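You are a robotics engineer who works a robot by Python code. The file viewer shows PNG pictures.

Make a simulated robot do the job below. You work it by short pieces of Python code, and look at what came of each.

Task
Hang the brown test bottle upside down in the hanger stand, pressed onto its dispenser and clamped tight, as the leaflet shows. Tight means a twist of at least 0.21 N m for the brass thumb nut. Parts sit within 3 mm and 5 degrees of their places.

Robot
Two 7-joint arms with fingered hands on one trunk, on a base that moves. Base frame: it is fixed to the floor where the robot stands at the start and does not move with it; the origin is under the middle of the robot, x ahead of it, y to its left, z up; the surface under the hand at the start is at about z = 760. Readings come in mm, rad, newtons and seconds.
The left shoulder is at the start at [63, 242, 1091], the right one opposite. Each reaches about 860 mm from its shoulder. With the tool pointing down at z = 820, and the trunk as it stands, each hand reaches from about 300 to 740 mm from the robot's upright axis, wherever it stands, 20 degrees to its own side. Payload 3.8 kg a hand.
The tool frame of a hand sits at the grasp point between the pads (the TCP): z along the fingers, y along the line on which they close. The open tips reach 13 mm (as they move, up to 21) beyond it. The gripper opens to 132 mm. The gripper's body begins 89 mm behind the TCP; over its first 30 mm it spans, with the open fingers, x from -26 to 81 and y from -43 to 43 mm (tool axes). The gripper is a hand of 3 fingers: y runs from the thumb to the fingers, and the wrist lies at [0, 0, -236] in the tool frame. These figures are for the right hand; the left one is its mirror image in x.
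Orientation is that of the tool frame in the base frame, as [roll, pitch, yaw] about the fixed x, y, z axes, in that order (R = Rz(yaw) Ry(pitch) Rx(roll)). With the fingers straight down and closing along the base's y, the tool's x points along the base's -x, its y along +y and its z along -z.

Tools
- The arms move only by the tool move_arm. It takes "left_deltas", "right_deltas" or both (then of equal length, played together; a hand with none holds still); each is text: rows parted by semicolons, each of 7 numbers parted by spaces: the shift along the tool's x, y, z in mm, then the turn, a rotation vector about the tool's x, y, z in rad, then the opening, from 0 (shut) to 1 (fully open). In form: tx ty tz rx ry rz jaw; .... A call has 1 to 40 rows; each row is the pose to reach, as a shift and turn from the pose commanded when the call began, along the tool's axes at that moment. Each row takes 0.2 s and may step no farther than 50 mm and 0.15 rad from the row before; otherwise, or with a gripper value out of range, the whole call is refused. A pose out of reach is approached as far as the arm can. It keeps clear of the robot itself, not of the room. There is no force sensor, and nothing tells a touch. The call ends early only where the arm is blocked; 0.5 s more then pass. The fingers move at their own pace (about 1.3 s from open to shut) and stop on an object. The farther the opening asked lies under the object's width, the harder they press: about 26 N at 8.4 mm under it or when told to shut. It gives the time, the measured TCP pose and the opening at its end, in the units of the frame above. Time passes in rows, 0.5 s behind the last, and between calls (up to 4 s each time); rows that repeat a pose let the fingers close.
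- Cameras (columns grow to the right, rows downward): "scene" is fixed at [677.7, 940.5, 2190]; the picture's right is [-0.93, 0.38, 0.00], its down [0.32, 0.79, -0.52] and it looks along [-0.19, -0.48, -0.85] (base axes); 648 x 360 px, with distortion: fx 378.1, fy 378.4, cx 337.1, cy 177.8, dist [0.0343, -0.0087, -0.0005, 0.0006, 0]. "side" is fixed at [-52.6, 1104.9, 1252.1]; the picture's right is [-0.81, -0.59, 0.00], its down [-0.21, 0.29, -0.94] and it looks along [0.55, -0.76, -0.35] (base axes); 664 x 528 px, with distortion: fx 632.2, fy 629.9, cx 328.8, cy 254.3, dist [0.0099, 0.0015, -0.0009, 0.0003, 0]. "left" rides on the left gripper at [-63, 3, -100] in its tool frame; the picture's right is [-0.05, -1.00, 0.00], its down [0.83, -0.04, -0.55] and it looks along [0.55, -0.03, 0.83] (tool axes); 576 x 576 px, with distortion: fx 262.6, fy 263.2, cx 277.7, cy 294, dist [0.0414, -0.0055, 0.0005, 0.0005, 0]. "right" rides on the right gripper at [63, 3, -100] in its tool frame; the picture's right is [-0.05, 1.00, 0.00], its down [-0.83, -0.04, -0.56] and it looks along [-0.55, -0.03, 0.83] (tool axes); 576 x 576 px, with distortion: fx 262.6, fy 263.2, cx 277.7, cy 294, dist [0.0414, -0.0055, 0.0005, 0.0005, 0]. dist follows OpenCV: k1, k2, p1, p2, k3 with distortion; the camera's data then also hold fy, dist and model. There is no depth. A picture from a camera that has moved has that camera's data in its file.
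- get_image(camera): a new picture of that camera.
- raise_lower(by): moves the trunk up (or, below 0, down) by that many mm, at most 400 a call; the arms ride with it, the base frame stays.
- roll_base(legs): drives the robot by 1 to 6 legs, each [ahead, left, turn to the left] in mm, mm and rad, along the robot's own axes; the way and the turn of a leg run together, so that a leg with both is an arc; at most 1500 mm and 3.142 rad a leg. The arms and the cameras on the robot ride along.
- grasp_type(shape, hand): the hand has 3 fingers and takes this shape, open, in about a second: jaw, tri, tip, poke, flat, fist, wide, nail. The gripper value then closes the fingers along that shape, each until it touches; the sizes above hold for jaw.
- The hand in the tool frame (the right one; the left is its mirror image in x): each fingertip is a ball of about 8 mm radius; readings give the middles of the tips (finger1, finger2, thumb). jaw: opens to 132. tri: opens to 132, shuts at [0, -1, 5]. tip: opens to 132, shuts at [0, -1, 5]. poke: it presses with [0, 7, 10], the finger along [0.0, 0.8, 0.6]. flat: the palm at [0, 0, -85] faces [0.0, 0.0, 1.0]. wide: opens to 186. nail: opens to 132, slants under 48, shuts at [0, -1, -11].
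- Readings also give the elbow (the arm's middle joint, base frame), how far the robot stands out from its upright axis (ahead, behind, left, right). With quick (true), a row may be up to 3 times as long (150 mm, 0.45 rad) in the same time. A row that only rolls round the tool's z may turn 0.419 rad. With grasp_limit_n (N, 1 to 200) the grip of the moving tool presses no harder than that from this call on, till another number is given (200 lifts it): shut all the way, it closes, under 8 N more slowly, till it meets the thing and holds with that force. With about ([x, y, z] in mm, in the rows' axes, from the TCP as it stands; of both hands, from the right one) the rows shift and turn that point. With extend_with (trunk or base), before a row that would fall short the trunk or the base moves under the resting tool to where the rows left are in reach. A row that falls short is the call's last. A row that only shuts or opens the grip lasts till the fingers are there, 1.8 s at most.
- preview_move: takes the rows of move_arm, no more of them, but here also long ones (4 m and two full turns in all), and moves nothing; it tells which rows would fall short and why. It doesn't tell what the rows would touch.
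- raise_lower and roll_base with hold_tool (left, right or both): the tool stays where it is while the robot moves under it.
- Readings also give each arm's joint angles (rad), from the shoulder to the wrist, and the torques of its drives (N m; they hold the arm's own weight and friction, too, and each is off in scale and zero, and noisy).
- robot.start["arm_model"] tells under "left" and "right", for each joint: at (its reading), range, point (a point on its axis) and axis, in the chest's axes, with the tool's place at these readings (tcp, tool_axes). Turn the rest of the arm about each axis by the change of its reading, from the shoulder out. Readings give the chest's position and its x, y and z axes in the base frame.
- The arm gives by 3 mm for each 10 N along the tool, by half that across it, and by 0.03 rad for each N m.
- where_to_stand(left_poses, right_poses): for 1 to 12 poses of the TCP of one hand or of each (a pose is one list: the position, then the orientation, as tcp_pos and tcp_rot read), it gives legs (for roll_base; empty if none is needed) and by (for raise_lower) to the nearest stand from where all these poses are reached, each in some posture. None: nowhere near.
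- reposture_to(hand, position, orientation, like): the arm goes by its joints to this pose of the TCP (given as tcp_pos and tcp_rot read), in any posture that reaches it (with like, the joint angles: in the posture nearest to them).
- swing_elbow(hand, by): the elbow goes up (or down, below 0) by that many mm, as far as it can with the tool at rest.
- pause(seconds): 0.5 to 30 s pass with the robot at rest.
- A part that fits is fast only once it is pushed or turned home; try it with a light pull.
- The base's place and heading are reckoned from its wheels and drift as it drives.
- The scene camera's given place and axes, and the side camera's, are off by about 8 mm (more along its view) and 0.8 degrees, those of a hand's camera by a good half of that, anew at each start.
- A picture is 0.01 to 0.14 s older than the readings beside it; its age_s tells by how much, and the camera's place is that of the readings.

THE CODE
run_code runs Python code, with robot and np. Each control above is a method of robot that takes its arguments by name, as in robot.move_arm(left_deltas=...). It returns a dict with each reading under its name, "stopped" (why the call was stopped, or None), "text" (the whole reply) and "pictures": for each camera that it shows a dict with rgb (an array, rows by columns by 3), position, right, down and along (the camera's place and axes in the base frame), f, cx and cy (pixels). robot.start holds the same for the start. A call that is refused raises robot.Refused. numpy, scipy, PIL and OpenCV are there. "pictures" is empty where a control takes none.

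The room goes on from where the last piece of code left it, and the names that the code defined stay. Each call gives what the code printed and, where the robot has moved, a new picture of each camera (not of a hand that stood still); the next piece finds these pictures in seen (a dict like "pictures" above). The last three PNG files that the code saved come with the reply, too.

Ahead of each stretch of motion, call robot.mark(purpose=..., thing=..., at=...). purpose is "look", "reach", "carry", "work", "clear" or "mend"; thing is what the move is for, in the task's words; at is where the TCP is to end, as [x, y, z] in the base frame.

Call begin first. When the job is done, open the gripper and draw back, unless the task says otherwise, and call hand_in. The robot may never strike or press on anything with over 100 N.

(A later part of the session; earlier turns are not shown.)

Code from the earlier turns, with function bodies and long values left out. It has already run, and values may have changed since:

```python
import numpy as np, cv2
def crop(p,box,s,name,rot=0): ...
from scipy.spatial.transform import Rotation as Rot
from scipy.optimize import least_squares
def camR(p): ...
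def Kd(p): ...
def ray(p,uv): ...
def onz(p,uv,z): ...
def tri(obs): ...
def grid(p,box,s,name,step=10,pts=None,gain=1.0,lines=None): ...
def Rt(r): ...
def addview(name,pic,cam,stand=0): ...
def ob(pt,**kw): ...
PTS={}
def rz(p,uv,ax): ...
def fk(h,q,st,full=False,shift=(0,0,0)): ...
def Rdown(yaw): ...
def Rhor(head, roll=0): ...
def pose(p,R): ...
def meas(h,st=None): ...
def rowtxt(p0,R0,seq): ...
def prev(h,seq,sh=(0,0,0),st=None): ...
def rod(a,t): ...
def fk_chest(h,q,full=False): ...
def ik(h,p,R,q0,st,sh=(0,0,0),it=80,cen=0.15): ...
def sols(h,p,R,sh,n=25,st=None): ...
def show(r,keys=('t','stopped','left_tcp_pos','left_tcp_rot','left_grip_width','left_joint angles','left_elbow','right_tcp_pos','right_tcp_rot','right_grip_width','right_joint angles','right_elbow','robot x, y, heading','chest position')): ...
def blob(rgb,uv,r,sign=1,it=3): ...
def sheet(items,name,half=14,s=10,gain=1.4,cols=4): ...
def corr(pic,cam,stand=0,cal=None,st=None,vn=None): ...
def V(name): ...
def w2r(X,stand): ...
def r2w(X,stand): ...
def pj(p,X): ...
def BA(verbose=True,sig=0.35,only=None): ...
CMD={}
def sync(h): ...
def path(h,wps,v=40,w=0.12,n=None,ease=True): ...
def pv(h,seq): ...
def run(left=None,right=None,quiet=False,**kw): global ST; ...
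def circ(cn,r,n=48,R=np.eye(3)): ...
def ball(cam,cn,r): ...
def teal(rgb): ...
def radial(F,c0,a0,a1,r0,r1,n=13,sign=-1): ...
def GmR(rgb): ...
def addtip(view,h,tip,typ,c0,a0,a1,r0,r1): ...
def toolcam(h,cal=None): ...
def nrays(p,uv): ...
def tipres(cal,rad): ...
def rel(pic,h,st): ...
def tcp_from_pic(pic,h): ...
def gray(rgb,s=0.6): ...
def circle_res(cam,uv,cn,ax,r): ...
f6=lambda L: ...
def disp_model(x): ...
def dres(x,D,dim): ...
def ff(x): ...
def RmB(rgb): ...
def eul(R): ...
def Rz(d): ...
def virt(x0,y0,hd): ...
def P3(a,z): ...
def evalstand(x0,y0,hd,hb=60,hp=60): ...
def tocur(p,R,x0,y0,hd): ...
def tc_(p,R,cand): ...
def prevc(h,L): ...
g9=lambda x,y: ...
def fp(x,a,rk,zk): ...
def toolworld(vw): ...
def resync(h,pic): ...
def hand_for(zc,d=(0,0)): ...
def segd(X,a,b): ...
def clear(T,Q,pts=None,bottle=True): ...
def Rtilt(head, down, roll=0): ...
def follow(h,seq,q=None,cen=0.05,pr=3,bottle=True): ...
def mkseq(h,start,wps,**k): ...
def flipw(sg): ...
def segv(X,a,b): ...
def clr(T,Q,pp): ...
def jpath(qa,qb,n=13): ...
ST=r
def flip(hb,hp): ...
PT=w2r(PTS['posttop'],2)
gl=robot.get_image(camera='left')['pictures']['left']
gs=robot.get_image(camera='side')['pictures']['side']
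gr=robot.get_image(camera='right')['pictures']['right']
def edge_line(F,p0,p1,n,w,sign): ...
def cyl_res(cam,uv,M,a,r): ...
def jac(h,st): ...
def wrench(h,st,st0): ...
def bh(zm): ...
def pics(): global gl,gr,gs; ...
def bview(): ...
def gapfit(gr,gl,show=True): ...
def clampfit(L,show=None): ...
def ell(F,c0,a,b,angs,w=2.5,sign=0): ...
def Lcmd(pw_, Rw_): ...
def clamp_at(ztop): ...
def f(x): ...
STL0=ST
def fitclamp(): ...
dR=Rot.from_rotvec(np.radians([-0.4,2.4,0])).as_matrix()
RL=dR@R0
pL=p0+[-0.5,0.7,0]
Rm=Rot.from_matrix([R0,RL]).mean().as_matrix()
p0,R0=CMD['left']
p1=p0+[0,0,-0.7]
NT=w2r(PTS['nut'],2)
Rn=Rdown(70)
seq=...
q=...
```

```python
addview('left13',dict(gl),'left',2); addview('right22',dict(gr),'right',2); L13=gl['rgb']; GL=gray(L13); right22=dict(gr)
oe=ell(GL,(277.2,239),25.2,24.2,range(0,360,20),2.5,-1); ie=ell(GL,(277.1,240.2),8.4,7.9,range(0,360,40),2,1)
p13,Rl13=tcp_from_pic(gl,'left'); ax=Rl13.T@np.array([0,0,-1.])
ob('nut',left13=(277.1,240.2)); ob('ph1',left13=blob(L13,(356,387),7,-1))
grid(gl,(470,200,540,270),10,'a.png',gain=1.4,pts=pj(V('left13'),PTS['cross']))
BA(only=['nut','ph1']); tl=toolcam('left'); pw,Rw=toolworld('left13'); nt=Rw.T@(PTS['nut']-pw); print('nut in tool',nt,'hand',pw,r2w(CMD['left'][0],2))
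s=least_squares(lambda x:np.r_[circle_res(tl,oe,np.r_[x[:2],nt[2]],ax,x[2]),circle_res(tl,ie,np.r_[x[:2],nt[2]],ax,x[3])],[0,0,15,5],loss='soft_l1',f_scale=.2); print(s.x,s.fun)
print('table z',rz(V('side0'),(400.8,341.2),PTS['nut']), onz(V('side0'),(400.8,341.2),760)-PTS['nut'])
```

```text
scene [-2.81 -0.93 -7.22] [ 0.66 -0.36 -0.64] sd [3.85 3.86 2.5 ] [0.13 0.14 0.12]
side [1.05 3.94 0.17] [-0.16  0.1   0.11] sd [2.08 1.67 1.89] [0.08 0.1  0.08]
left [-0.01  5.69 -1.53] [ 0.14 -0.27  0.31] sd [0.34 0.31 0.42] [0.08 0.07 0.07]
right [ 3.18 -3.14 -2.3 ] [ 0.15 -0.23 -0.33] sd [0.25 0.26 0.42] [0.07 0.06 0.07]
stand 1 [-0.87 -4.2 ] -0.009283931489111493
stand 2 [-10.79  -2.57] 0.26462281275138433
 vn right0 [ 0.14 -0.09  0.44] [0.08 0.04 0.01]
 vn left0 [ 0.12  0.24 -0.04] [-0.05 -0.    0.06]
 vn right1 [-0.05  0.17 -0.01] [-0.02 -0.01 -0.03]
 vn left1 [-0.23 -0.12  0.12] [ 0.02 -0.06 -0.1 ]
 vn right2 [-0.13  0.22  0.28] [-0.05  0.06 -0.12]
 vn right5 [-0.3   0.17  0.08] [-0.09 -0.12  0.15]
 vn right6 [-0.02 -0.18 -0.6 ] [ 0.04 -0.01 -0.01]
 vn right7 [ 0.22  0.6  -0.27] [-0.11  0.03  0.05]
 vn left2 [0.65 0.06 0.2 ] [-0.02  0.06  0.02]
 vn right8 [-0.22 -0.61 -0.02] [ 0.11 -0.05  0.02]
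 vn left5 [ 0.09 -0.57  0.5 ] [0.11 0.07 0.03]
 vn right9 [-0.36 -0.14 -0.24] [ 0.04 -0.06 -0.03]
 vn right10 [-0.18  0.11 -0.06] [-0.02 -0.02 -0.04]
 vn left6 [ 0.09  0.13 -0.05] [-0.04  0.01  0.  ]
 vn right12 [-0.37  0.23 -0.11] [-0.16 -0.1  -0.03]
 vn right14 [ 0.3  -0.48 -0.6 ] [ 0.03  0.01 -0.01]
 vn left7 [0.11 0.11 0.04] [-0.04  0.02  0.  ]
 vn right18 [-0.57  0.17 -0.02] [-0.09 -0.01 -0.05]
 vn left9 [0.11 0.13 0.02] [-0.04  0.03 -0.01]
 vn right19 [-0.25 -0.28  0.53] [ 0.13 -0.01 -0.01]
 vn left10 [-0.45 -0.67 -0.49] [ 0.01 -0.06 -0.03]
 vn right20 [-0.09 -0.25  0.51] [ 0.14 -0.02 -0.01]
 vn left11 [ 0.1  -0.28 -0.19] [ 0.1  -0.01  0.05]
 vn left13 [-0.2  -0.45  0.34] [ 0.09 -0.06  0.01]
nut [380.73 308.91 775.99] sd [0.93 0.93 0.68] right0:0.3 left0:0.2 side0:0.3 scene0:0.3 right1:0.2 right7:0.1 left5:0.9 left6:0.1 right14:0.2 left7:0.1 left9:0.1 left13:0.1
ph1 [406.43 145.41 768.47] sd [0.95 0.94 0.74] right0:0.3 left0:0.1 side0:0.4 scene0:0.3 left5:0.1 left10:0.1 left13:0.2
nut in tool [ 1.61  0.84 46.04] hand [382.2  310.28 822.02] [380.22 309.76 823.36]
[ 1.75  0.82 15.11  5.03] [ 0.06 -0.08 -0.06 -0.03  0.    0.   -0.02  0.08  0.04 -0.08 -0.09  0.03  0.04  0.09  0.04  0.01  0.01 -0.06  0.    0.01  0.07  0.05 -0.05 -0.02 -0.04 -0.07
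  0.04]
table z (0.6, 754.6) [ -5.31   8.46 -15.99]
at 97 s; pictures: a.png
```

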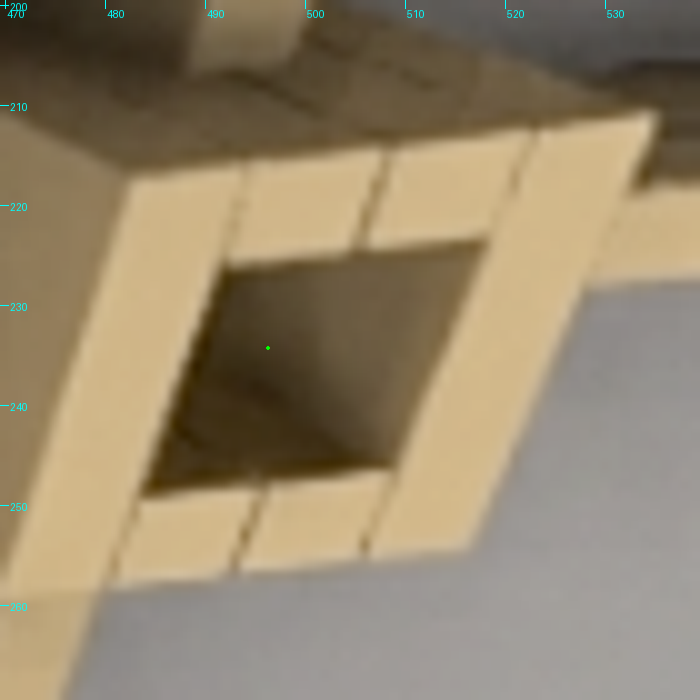

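```python
p0,R0=CMD['left']; pn=p0+R0@np.array([1.7,-0.2,45.6])
seq=path('left',[(pn+[0,0,15],R0,.36),(pn,R0,.32)],v=16)+[(pn,R0,g_) for g_ in(.25,.19,.13,.13)]
r=run(left=seq); pics()
grid(gl,(190,210,365,345),7,'a.png',gain=1.4)
grid(gs,(370,295,435,355),16,'b.png',gain=1.7)
```

```text
left t 99.6 pos [394.1 307.9 776. ] err [ 1.08 -1.38 -1.76] rot err(deg,base) [-0.18  0.16 -0.24] grip 24.9 
  q [1.691, 2.367, -2.063, 2.101, -1.499, 0.845, -0.194] tau [-1.16, 4.32, 7.34, -1.15, 0.02, -0.09, -0.12] elbow [168.0, 319.3, 1209.6] tips [[-12.1, 21.2, 4.6], [12.5, 16.0, 4.1], [0.1, -17.2, 3.7]] chest [125.2, -212.2, 1100.6]
at 100 s; pictures: scene, right, left, side, a.png, b.png
```

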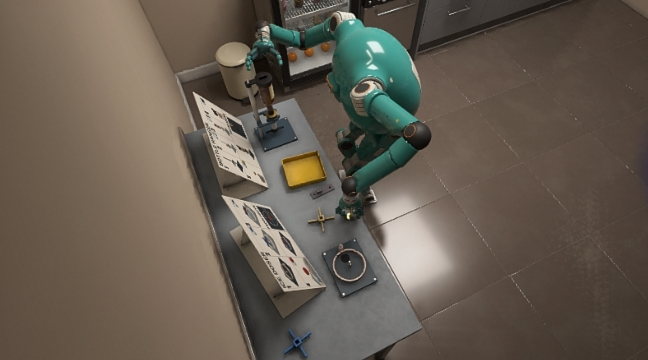

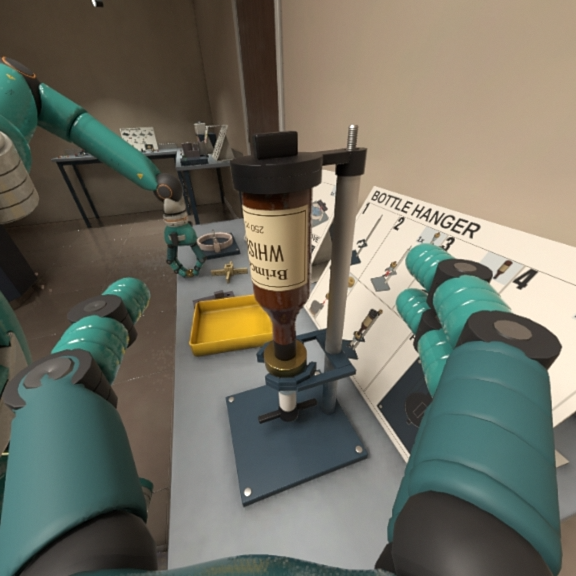

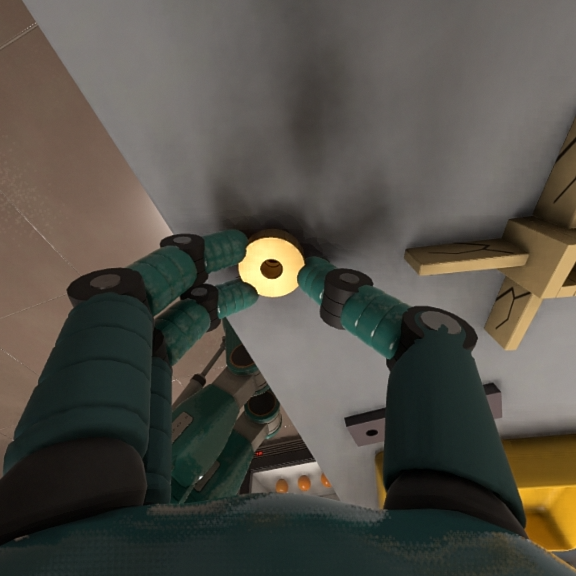

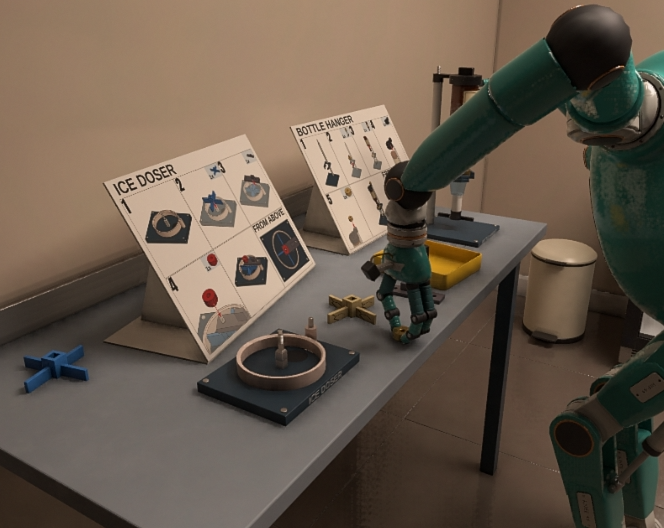

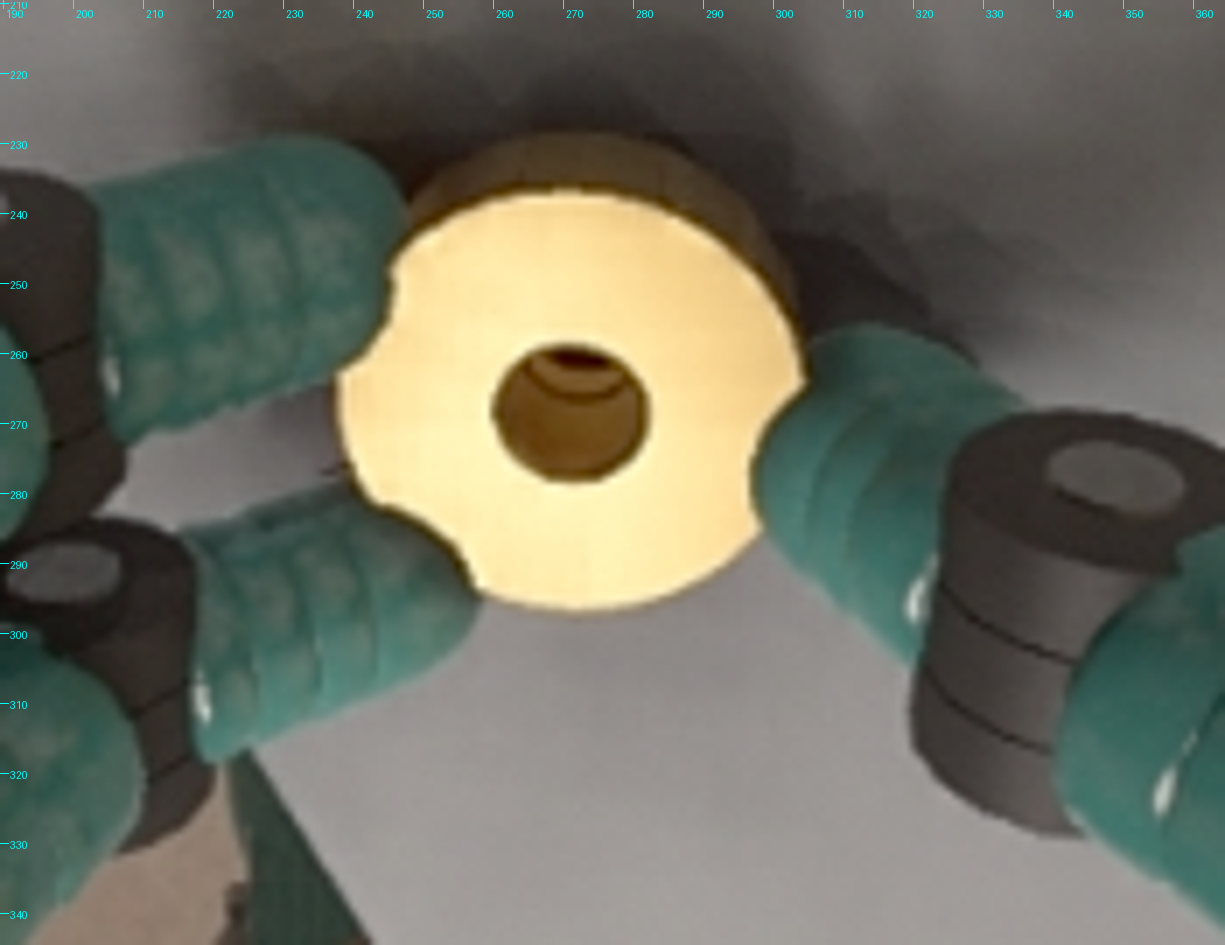

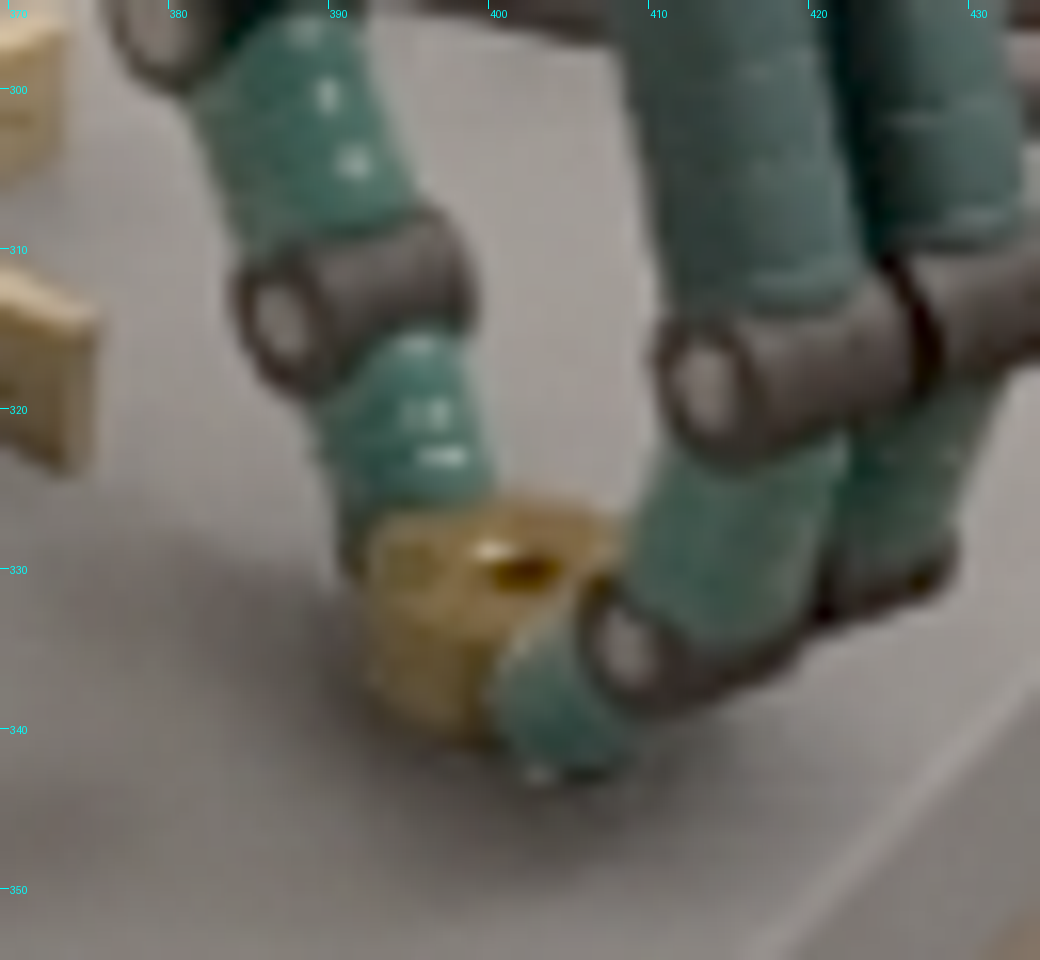

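```python
def nutfit(L,c0,a,b,ci,ai,bi,angs=(-130,-110,-90,-70,-50,-30,-15,55,70,85,100,175),name=None,free=False):
    G=gray(L); oe=ell(G,c0,a,b,angs,3.5,-1); ie=ell(G,ci,ai,bi,range(0,360,30),2.5,1)
    def f(x):
        ax=np.array([x[3],x[4],1]); ax/=np.linalg.norm(ax)
        return np.r_[circle_res(tl,oe,x[:3],ax,15.11)/.06,circle_res(tl,ie,x[:3],ax,5.03)/.06,x[3:5]/(.1 if free else .002)]
    s=least_squares(f,[0,1,0,0,0],loss='soft_l1')
    if name: grid(L,(190,210,365,345),7,name,gain=1.4,pts=np.vstack([oe,ie]))
    return s.x[:3],np.degrees(s.x[3:5]),np.abs(s.fun).max().round(1)
L14=gl['rgb']
print(nutfit(L14,(271.3,266.7),33.7,30,(271.2,268.4),11.2,10,name='a.png')); print(nutfit(L14,(271.3,266.7),33.7,30,(271.2,268.4),11.2,10,free=True))
print(tcp_from_pic(gl,'left')[0],p13)
```

```text
(array([-2.83,  3.65,  1.01]), array([ 0.03, -0.2 ]), np.float64(3.3))
(array([-2.8 ,  3.65,  1.12]), array([-0.03, -2.51]), np.float64(3.4))
[393.28 307.07 777.9 ] [395.6  311.02 822.65]
at 100 s; pictures: a.png
```

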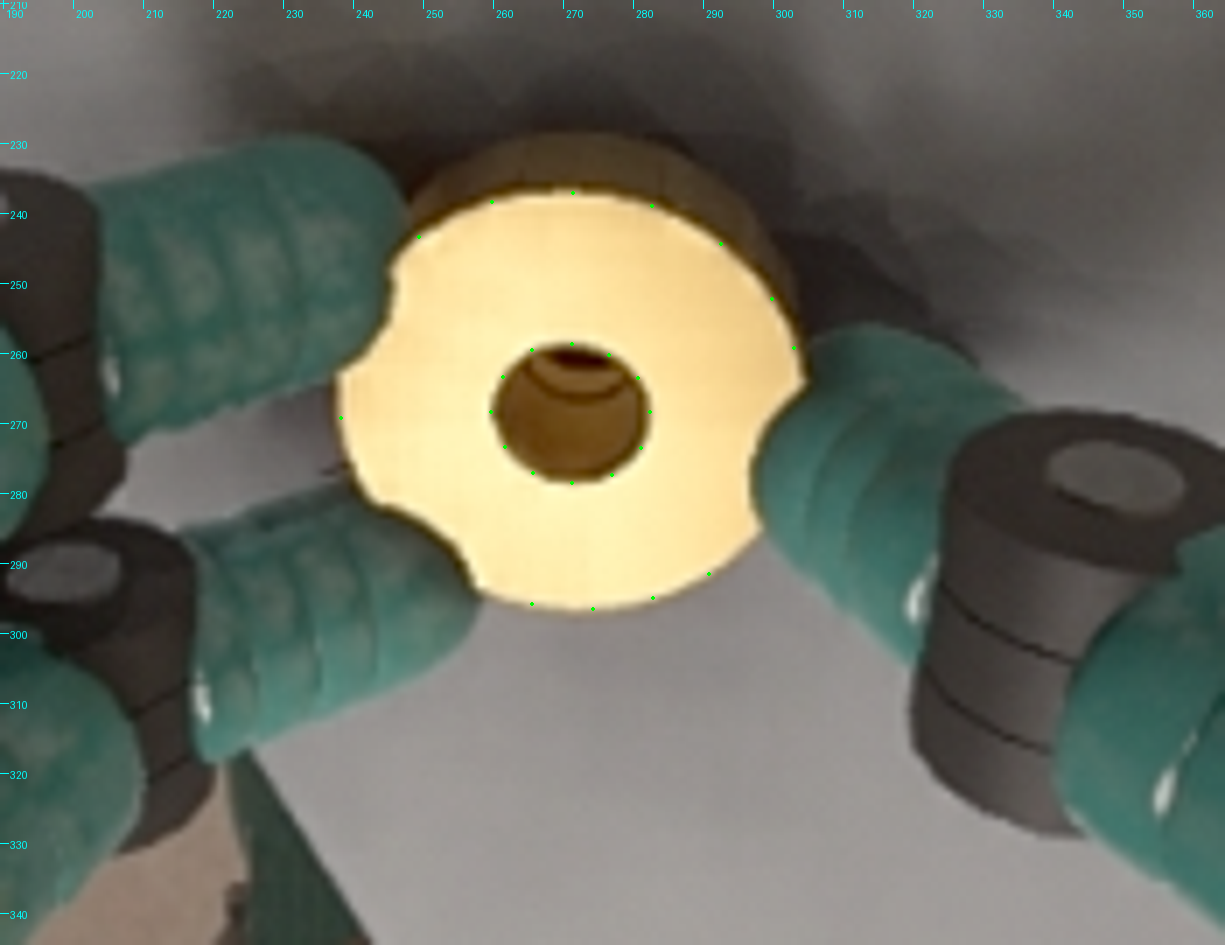

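```python
p0,R0=CMD['left']; pn=p0+R0@np.array([-2.8,2.6,1.8])
r=run(left=[(p0,R0,.22),(p0,R0,.28),(pn,R0,.28)]); pics()
L=gl['rgb']; m=(L.astype(int).sum(2)>560); m[:200]=0; m[340:]=0; m[:,:220]=0; m[:,335:]=0
def nutauto(L,name=None,thr=540):
    m=(L.astype(int).sum(2)>thr)&(L[...,0].astype(int)-L[...,2]>25); m[:190]=0; m[350:]=0; m[:,:215]=0; m[:,340:]=0
    n,lab,st_,cen=cv2.connectedComponentsWithStats(m.astype(np.uint8)); k=1+st_[1:,4].argmax()
    cs,hi=cv2.findContours((lab==k).astype(np.uint8),cv2.RETR_CCOMP,cv2.CHAIN_APPROX_NONE); cs=sorted(cs,key=len)
    (ux,uy),(w,h),an=cv2.fitEllipse(cs[-2]); ai=max(w,h)/2-.5; bi=min(w,h)/2-.5
    return nutfit(L,(ux,uy-1.7),ai*3.0,bi*3.0,(ux,uy),ai,bi,name=name)
print(nutauto(L,'a.png'))
```

```text
left t 101.3 pos [392.2 310.8 776.1] err [ 0.67 -2.    0.14] rot err(deg,base) [-0.18  0.16 -0.24] grip 36.5 
  q [1.691, 2.367, -2.068, 2.091, -1.492, 0.84, -0.208] tau [-1.72, 5.52, 7.12, -0.96, -0.01, -0.12, -0.12] elbow [168.0, 319.3, 1209.6] tips [[-12.4, 26.6, 4.6], [11.8, 26.0, 4.8], [0.2, -26.7, 3.3]] chest [125.1, -212.2, 1100.6]
Traceback (most recent call last):
  File "code81", line 11, in <module>
    print(nutauto(L,'a.png'))
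          ~~~~~~~^^^^^^^^^^^
  File "code81", line 9, in nutauto
    (ux,uy),(w,h),an=cv2.fitEllipse(cs[-2]); ai=max(w,h)/2-.5; bi=min(w,h)/2-.5
                                    ~~^^^^
IndexError: list index out of range
at 101 s; pictures: scene, left, side
```

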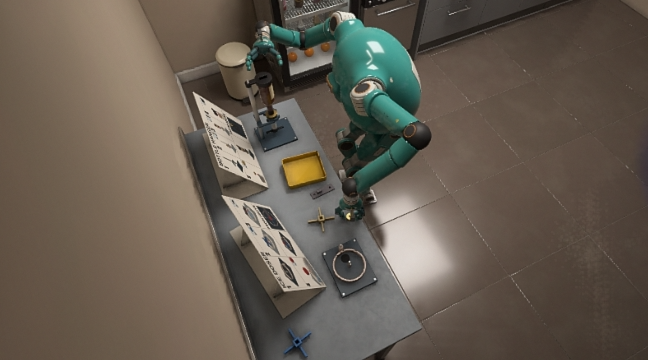

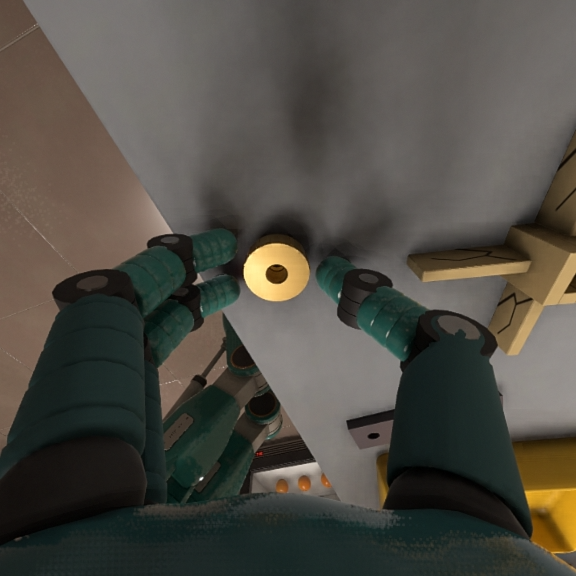

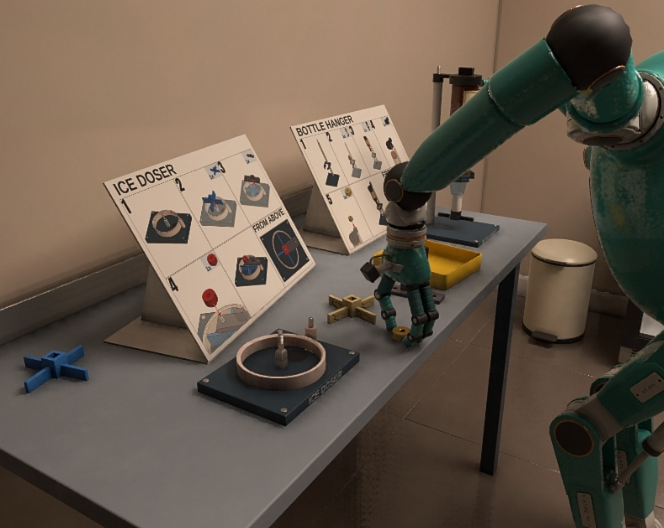

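```python
L=seen['left']['rgb']
print(nutfit(L,(276.5,272),33,29.5,(276.8,273.7),11,9.8,angs=range(0,360,20),name='a.png'))
print(tcp_from_pic(seen['left'],'left')[0])
grid(seen['side'],(370,305,435,355),16,'b.png',gain=1.7)
```

```text
(array([-0.13,  1.23,  1.38]), array([0.01, 0.05]), np.float64(3.1))
[391.99 310.31 777.8 ]
at 101 s; pictures: a.png, b.png
```

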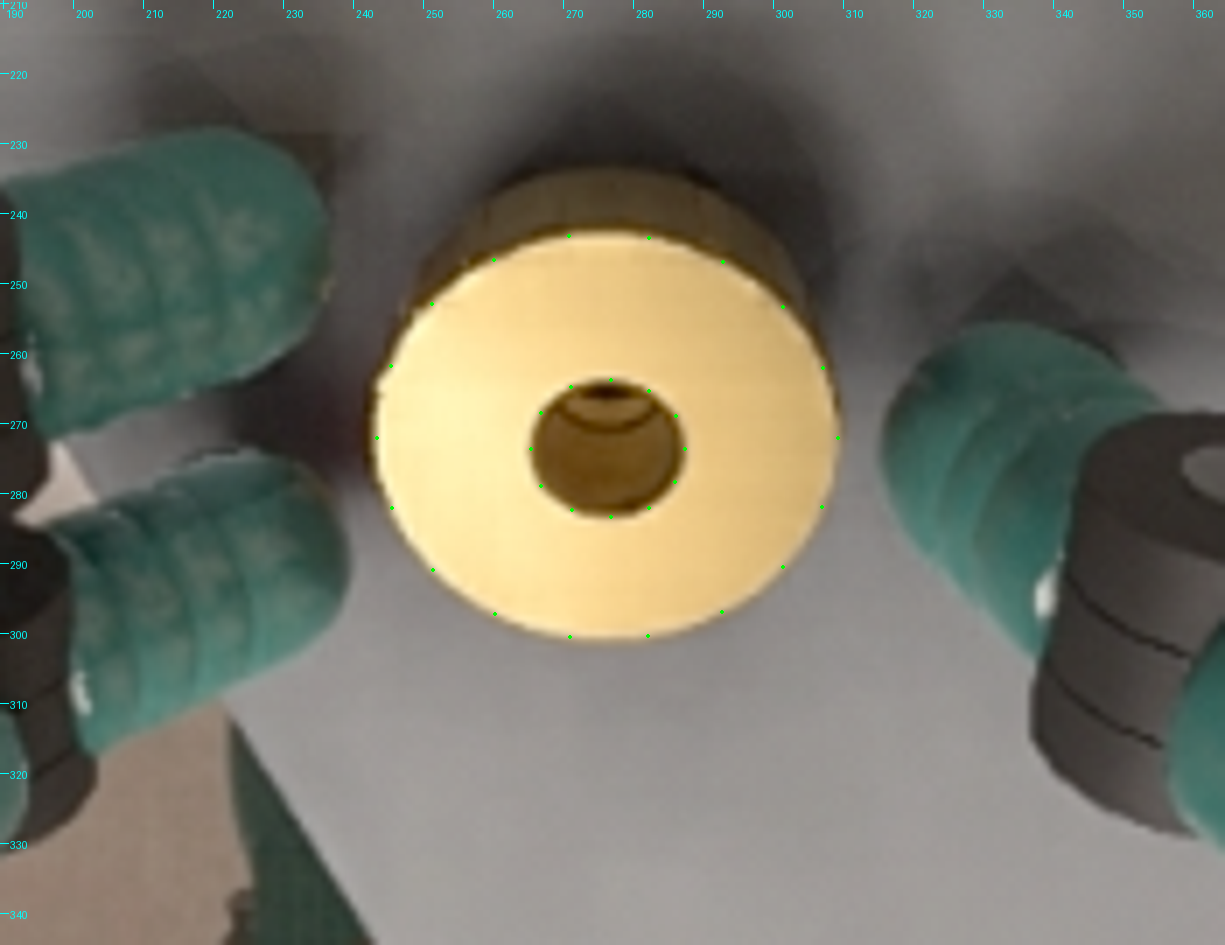

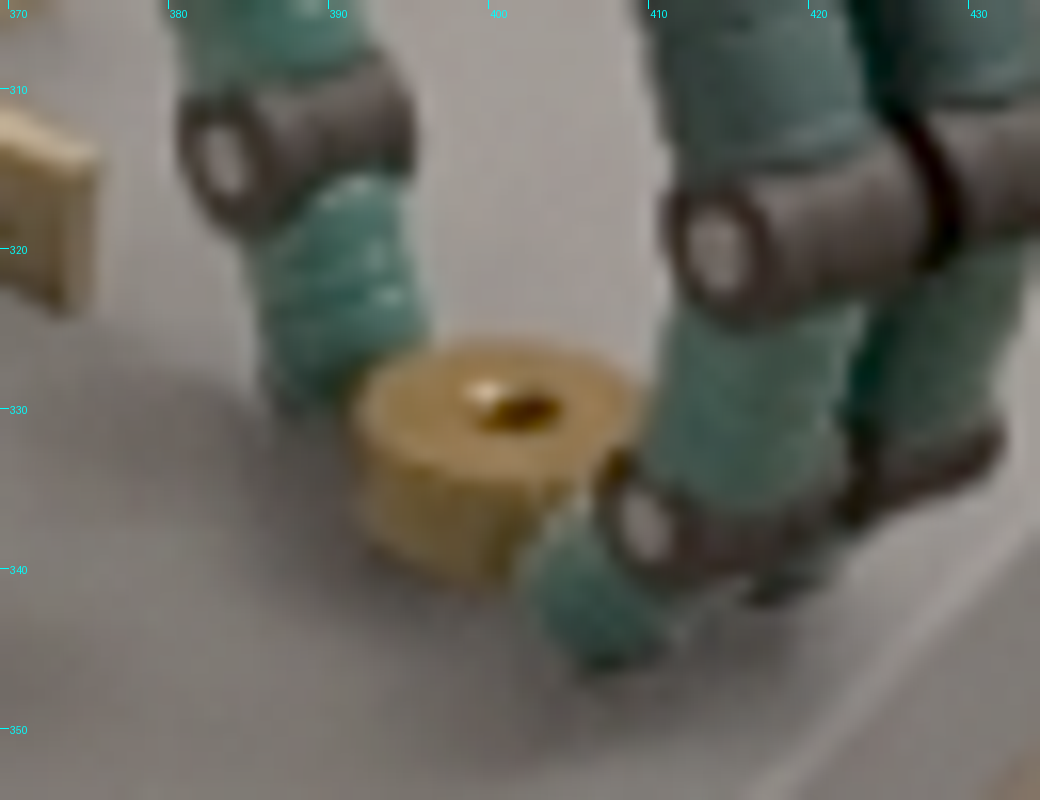

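```python
p0,R0=CMD['left']; pn=p0+[0,0,-2.5]
r=run(left=[(pn,R0,.28),(pn,R0,.24),(pn,R0,.2),(pn,R0,.15),(pn,R0,.15)]); pics(); La=gl['rgb']
print(nutfit(La,(276.5,274),33.6,30,(276.8,275.7),11.2,10,name='a.png'))
robot.mark(purpose='carry',thing='brass thumb nut',at=[float(a) for a in P3(PT,1155)])
r=run(left=path('left',[(pn+[0,0,30],R0,.15)],v=14)); pics(); Lb=gl['rgb']
print(nutfit(Lb,(276.5,274),33.6,30,(276.8,275.7),11.2,10,name='b.png'))
```

```text
left t 103.2 pos [392.3 311.9 773.9] err [ 0.77 -0.9   0.44] rot err(deg,base) [-0.16  0.22 -0.24] grip 25.7 
  q [1.689, 2.36, -2.075, 2.087, -1.494, 0.831, -0.208] tau [-1.11, 5.27, 7.18, -1.14, 0.03, -0.19, -0.11] elbow [171.9, 314.6, 1210.8] tips [[-12.0, 19.2, 3.9], [12.0, 18.4, 3.9], [0.2, -17.6, 2.5]] chest [125.2, -212.2, 1100.6]
(array([-0.35,  1.75, -1.46]), array([-0.03,  0.06]), np.float64(22.0))
left t 104.5 pos [394.1 312.7 801.8] err [ 2.57 -0.1  -1.66] rot err(deg,base) [-0.11  0.2  -0.24] grip 24.8 
  q [1.677, 2.423, -1.977, 2.108, -1.447, 0.922, -0.243] tau [-2.01, 5.64, 8.08, -1.64, 0.09, -0.01, -0.16] elbow [151.7, 310.6, 1217.8] tips [[-11.9, 19.2, 4.7], [11.2, 19.2, 5.0], [0.2, -17.6, 2.5]] chest [125.2, -212.2, 1100.6]
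(array([-1.04,  2.23, -2.43]), array([-0.11,  0.06]), np.float64(27.5))
at 105 s; pictures: scene, left, side, a.png, b.png
```

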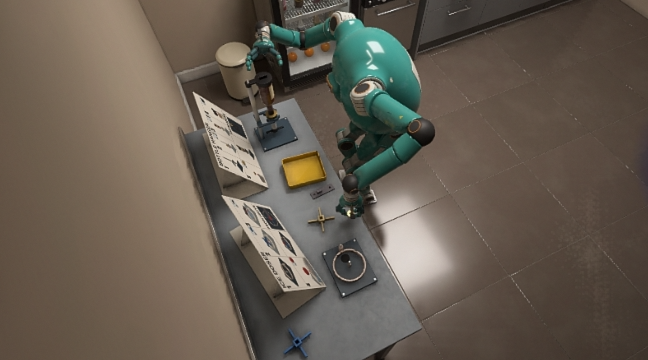

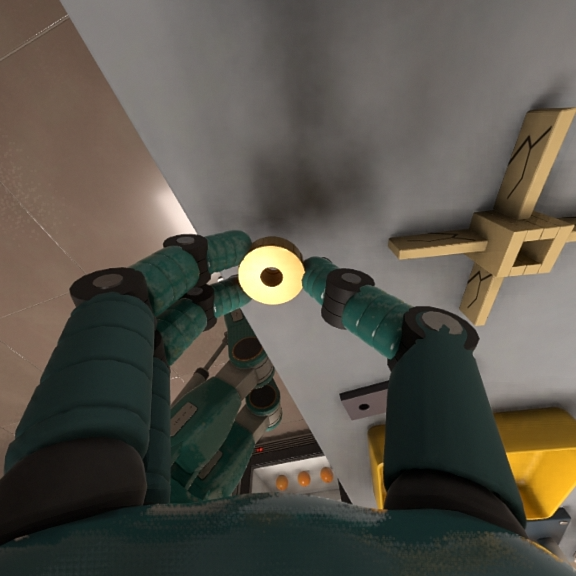

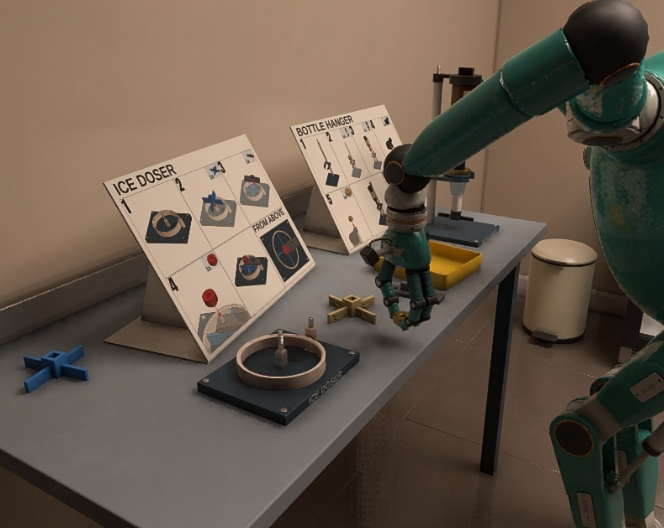

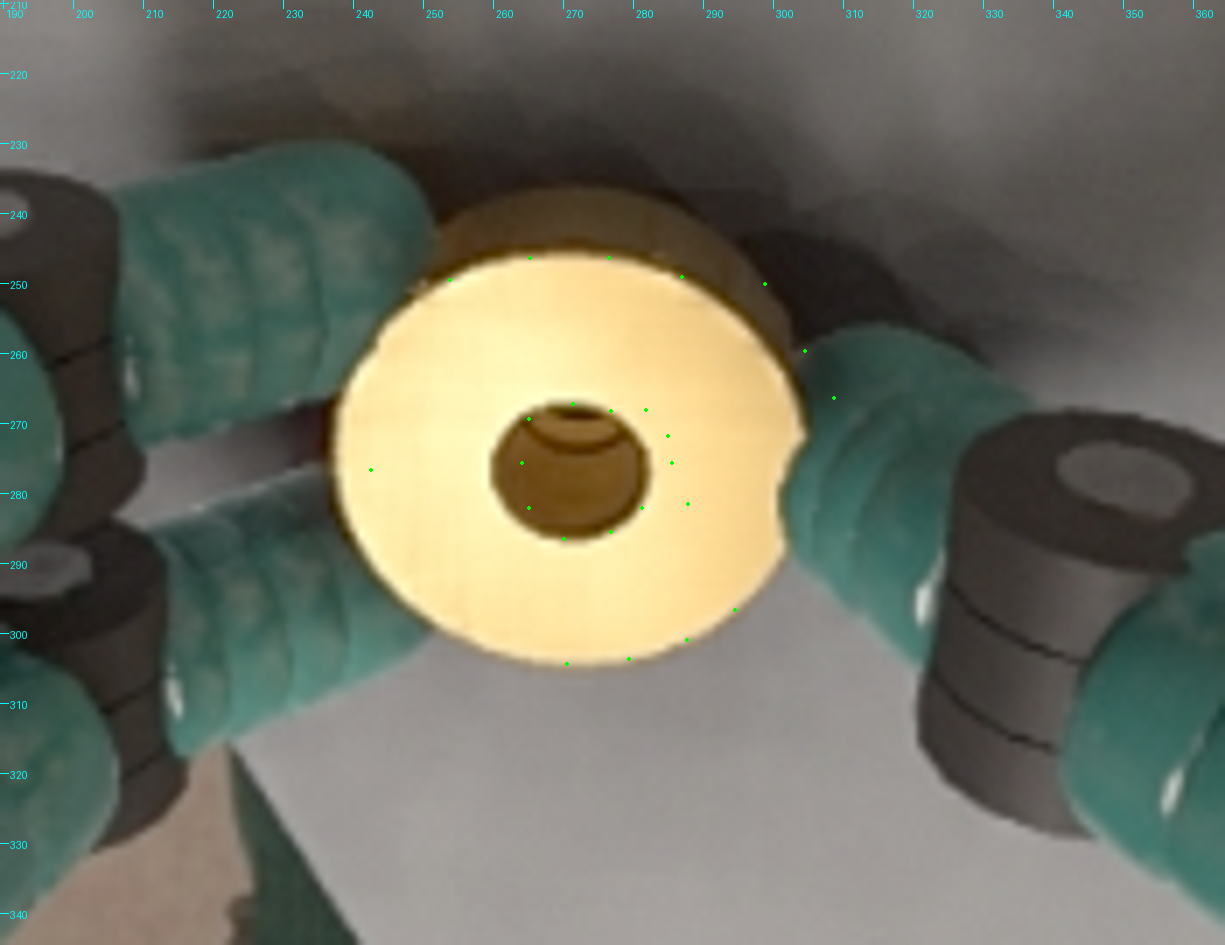

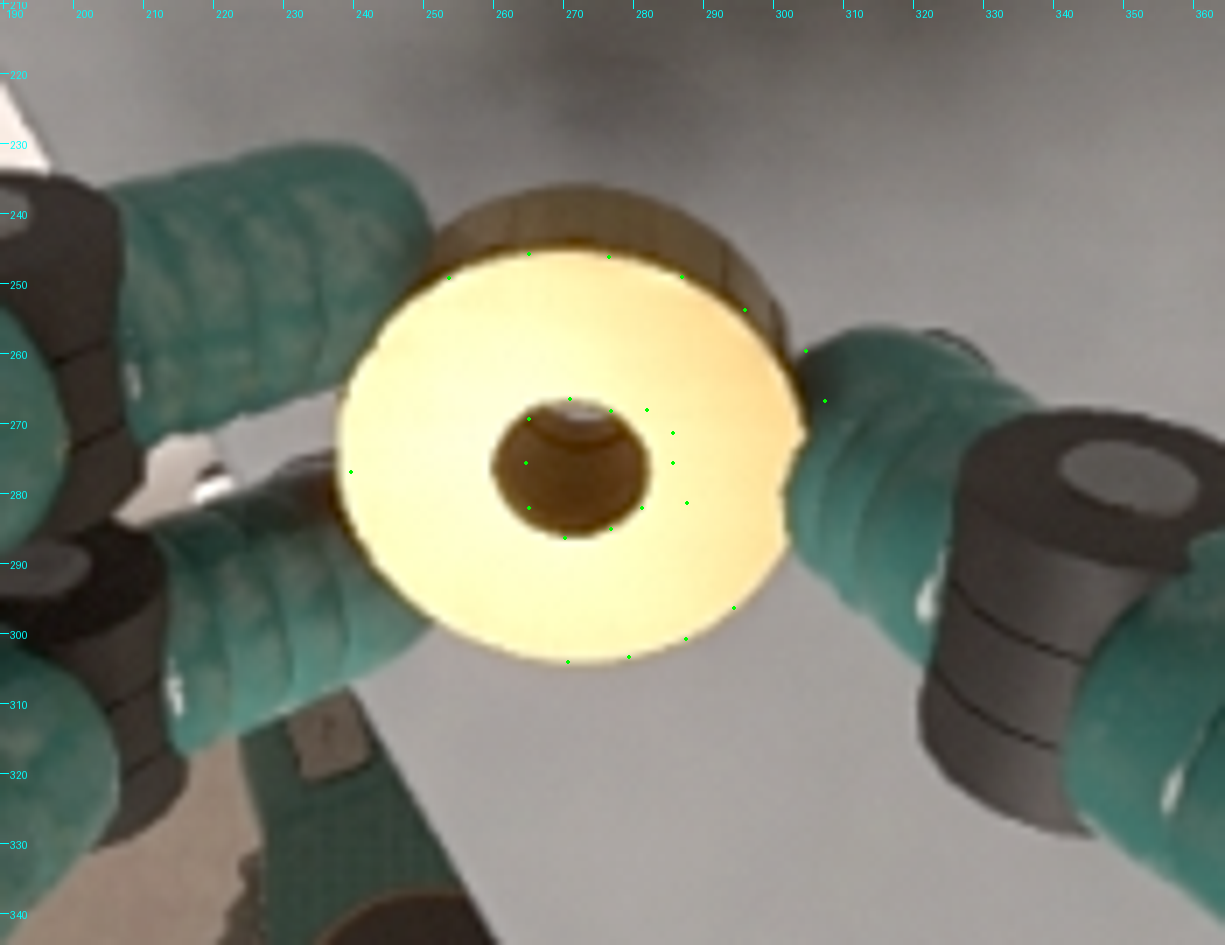

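```python
nT,_,e=nutfit(Lb,(271,274.8),33.6,29.6,(271.1,276.6),11.2,9.9); print(nT,e)
STr=w2r(PTS['stud'],2); print(STr)
Rs0=Rdown(176)
pS=P3(STr,1162)-Rs0@np.array([nT[0],nT[1],0])
seq=path('left',[(NT+[35,-30,110],Rdown(80),.15),((520,110,1010),Rdown(115),.15),((600,-130,1165),Rdown(165),.15),(pS,Rs0,.15)],v=44,w=.13)
print(len(seq),pv('left',seq))
r=run(left=seq); pics()
grid(gr,(270,50,420,190),8,'a.png',gain=1.7)
grid(gl,(190,180,365,345),7,'b.png',gain=1.4)
grid(gs,(410,30,490,95),14,'c.png',gain=1.7)
```

```text
[-0.04  3.5  -1.31] 3.0
[ 616.91 -222.72 1139.08]
19 every row is in reach
left t 108.8 pos [ 619.5 -220.5 1162.1] err [ 2.3  -1.28  0.1 ] rot err(deg,base) [0.03 0.11 0.05] grip 25.0 
  q [2.55, 0.831, -1.532, 1.182, -1.018, 1.84, 2.613] tau [18.84, 4.42, 7.98, -3.67, -0.01, -0.19, -0.09] elbow [474.3, 24.4, 1302.4] tips [[-11.8, 19.5, 4.4], [12.7, 20.0, 4.8], [-0.3, -19.1, 2.4]] chest [125.1, -212.2, 1100.8]
at 109 s; pictures: scene, right, left, side, a.png, b.png, c.png
```

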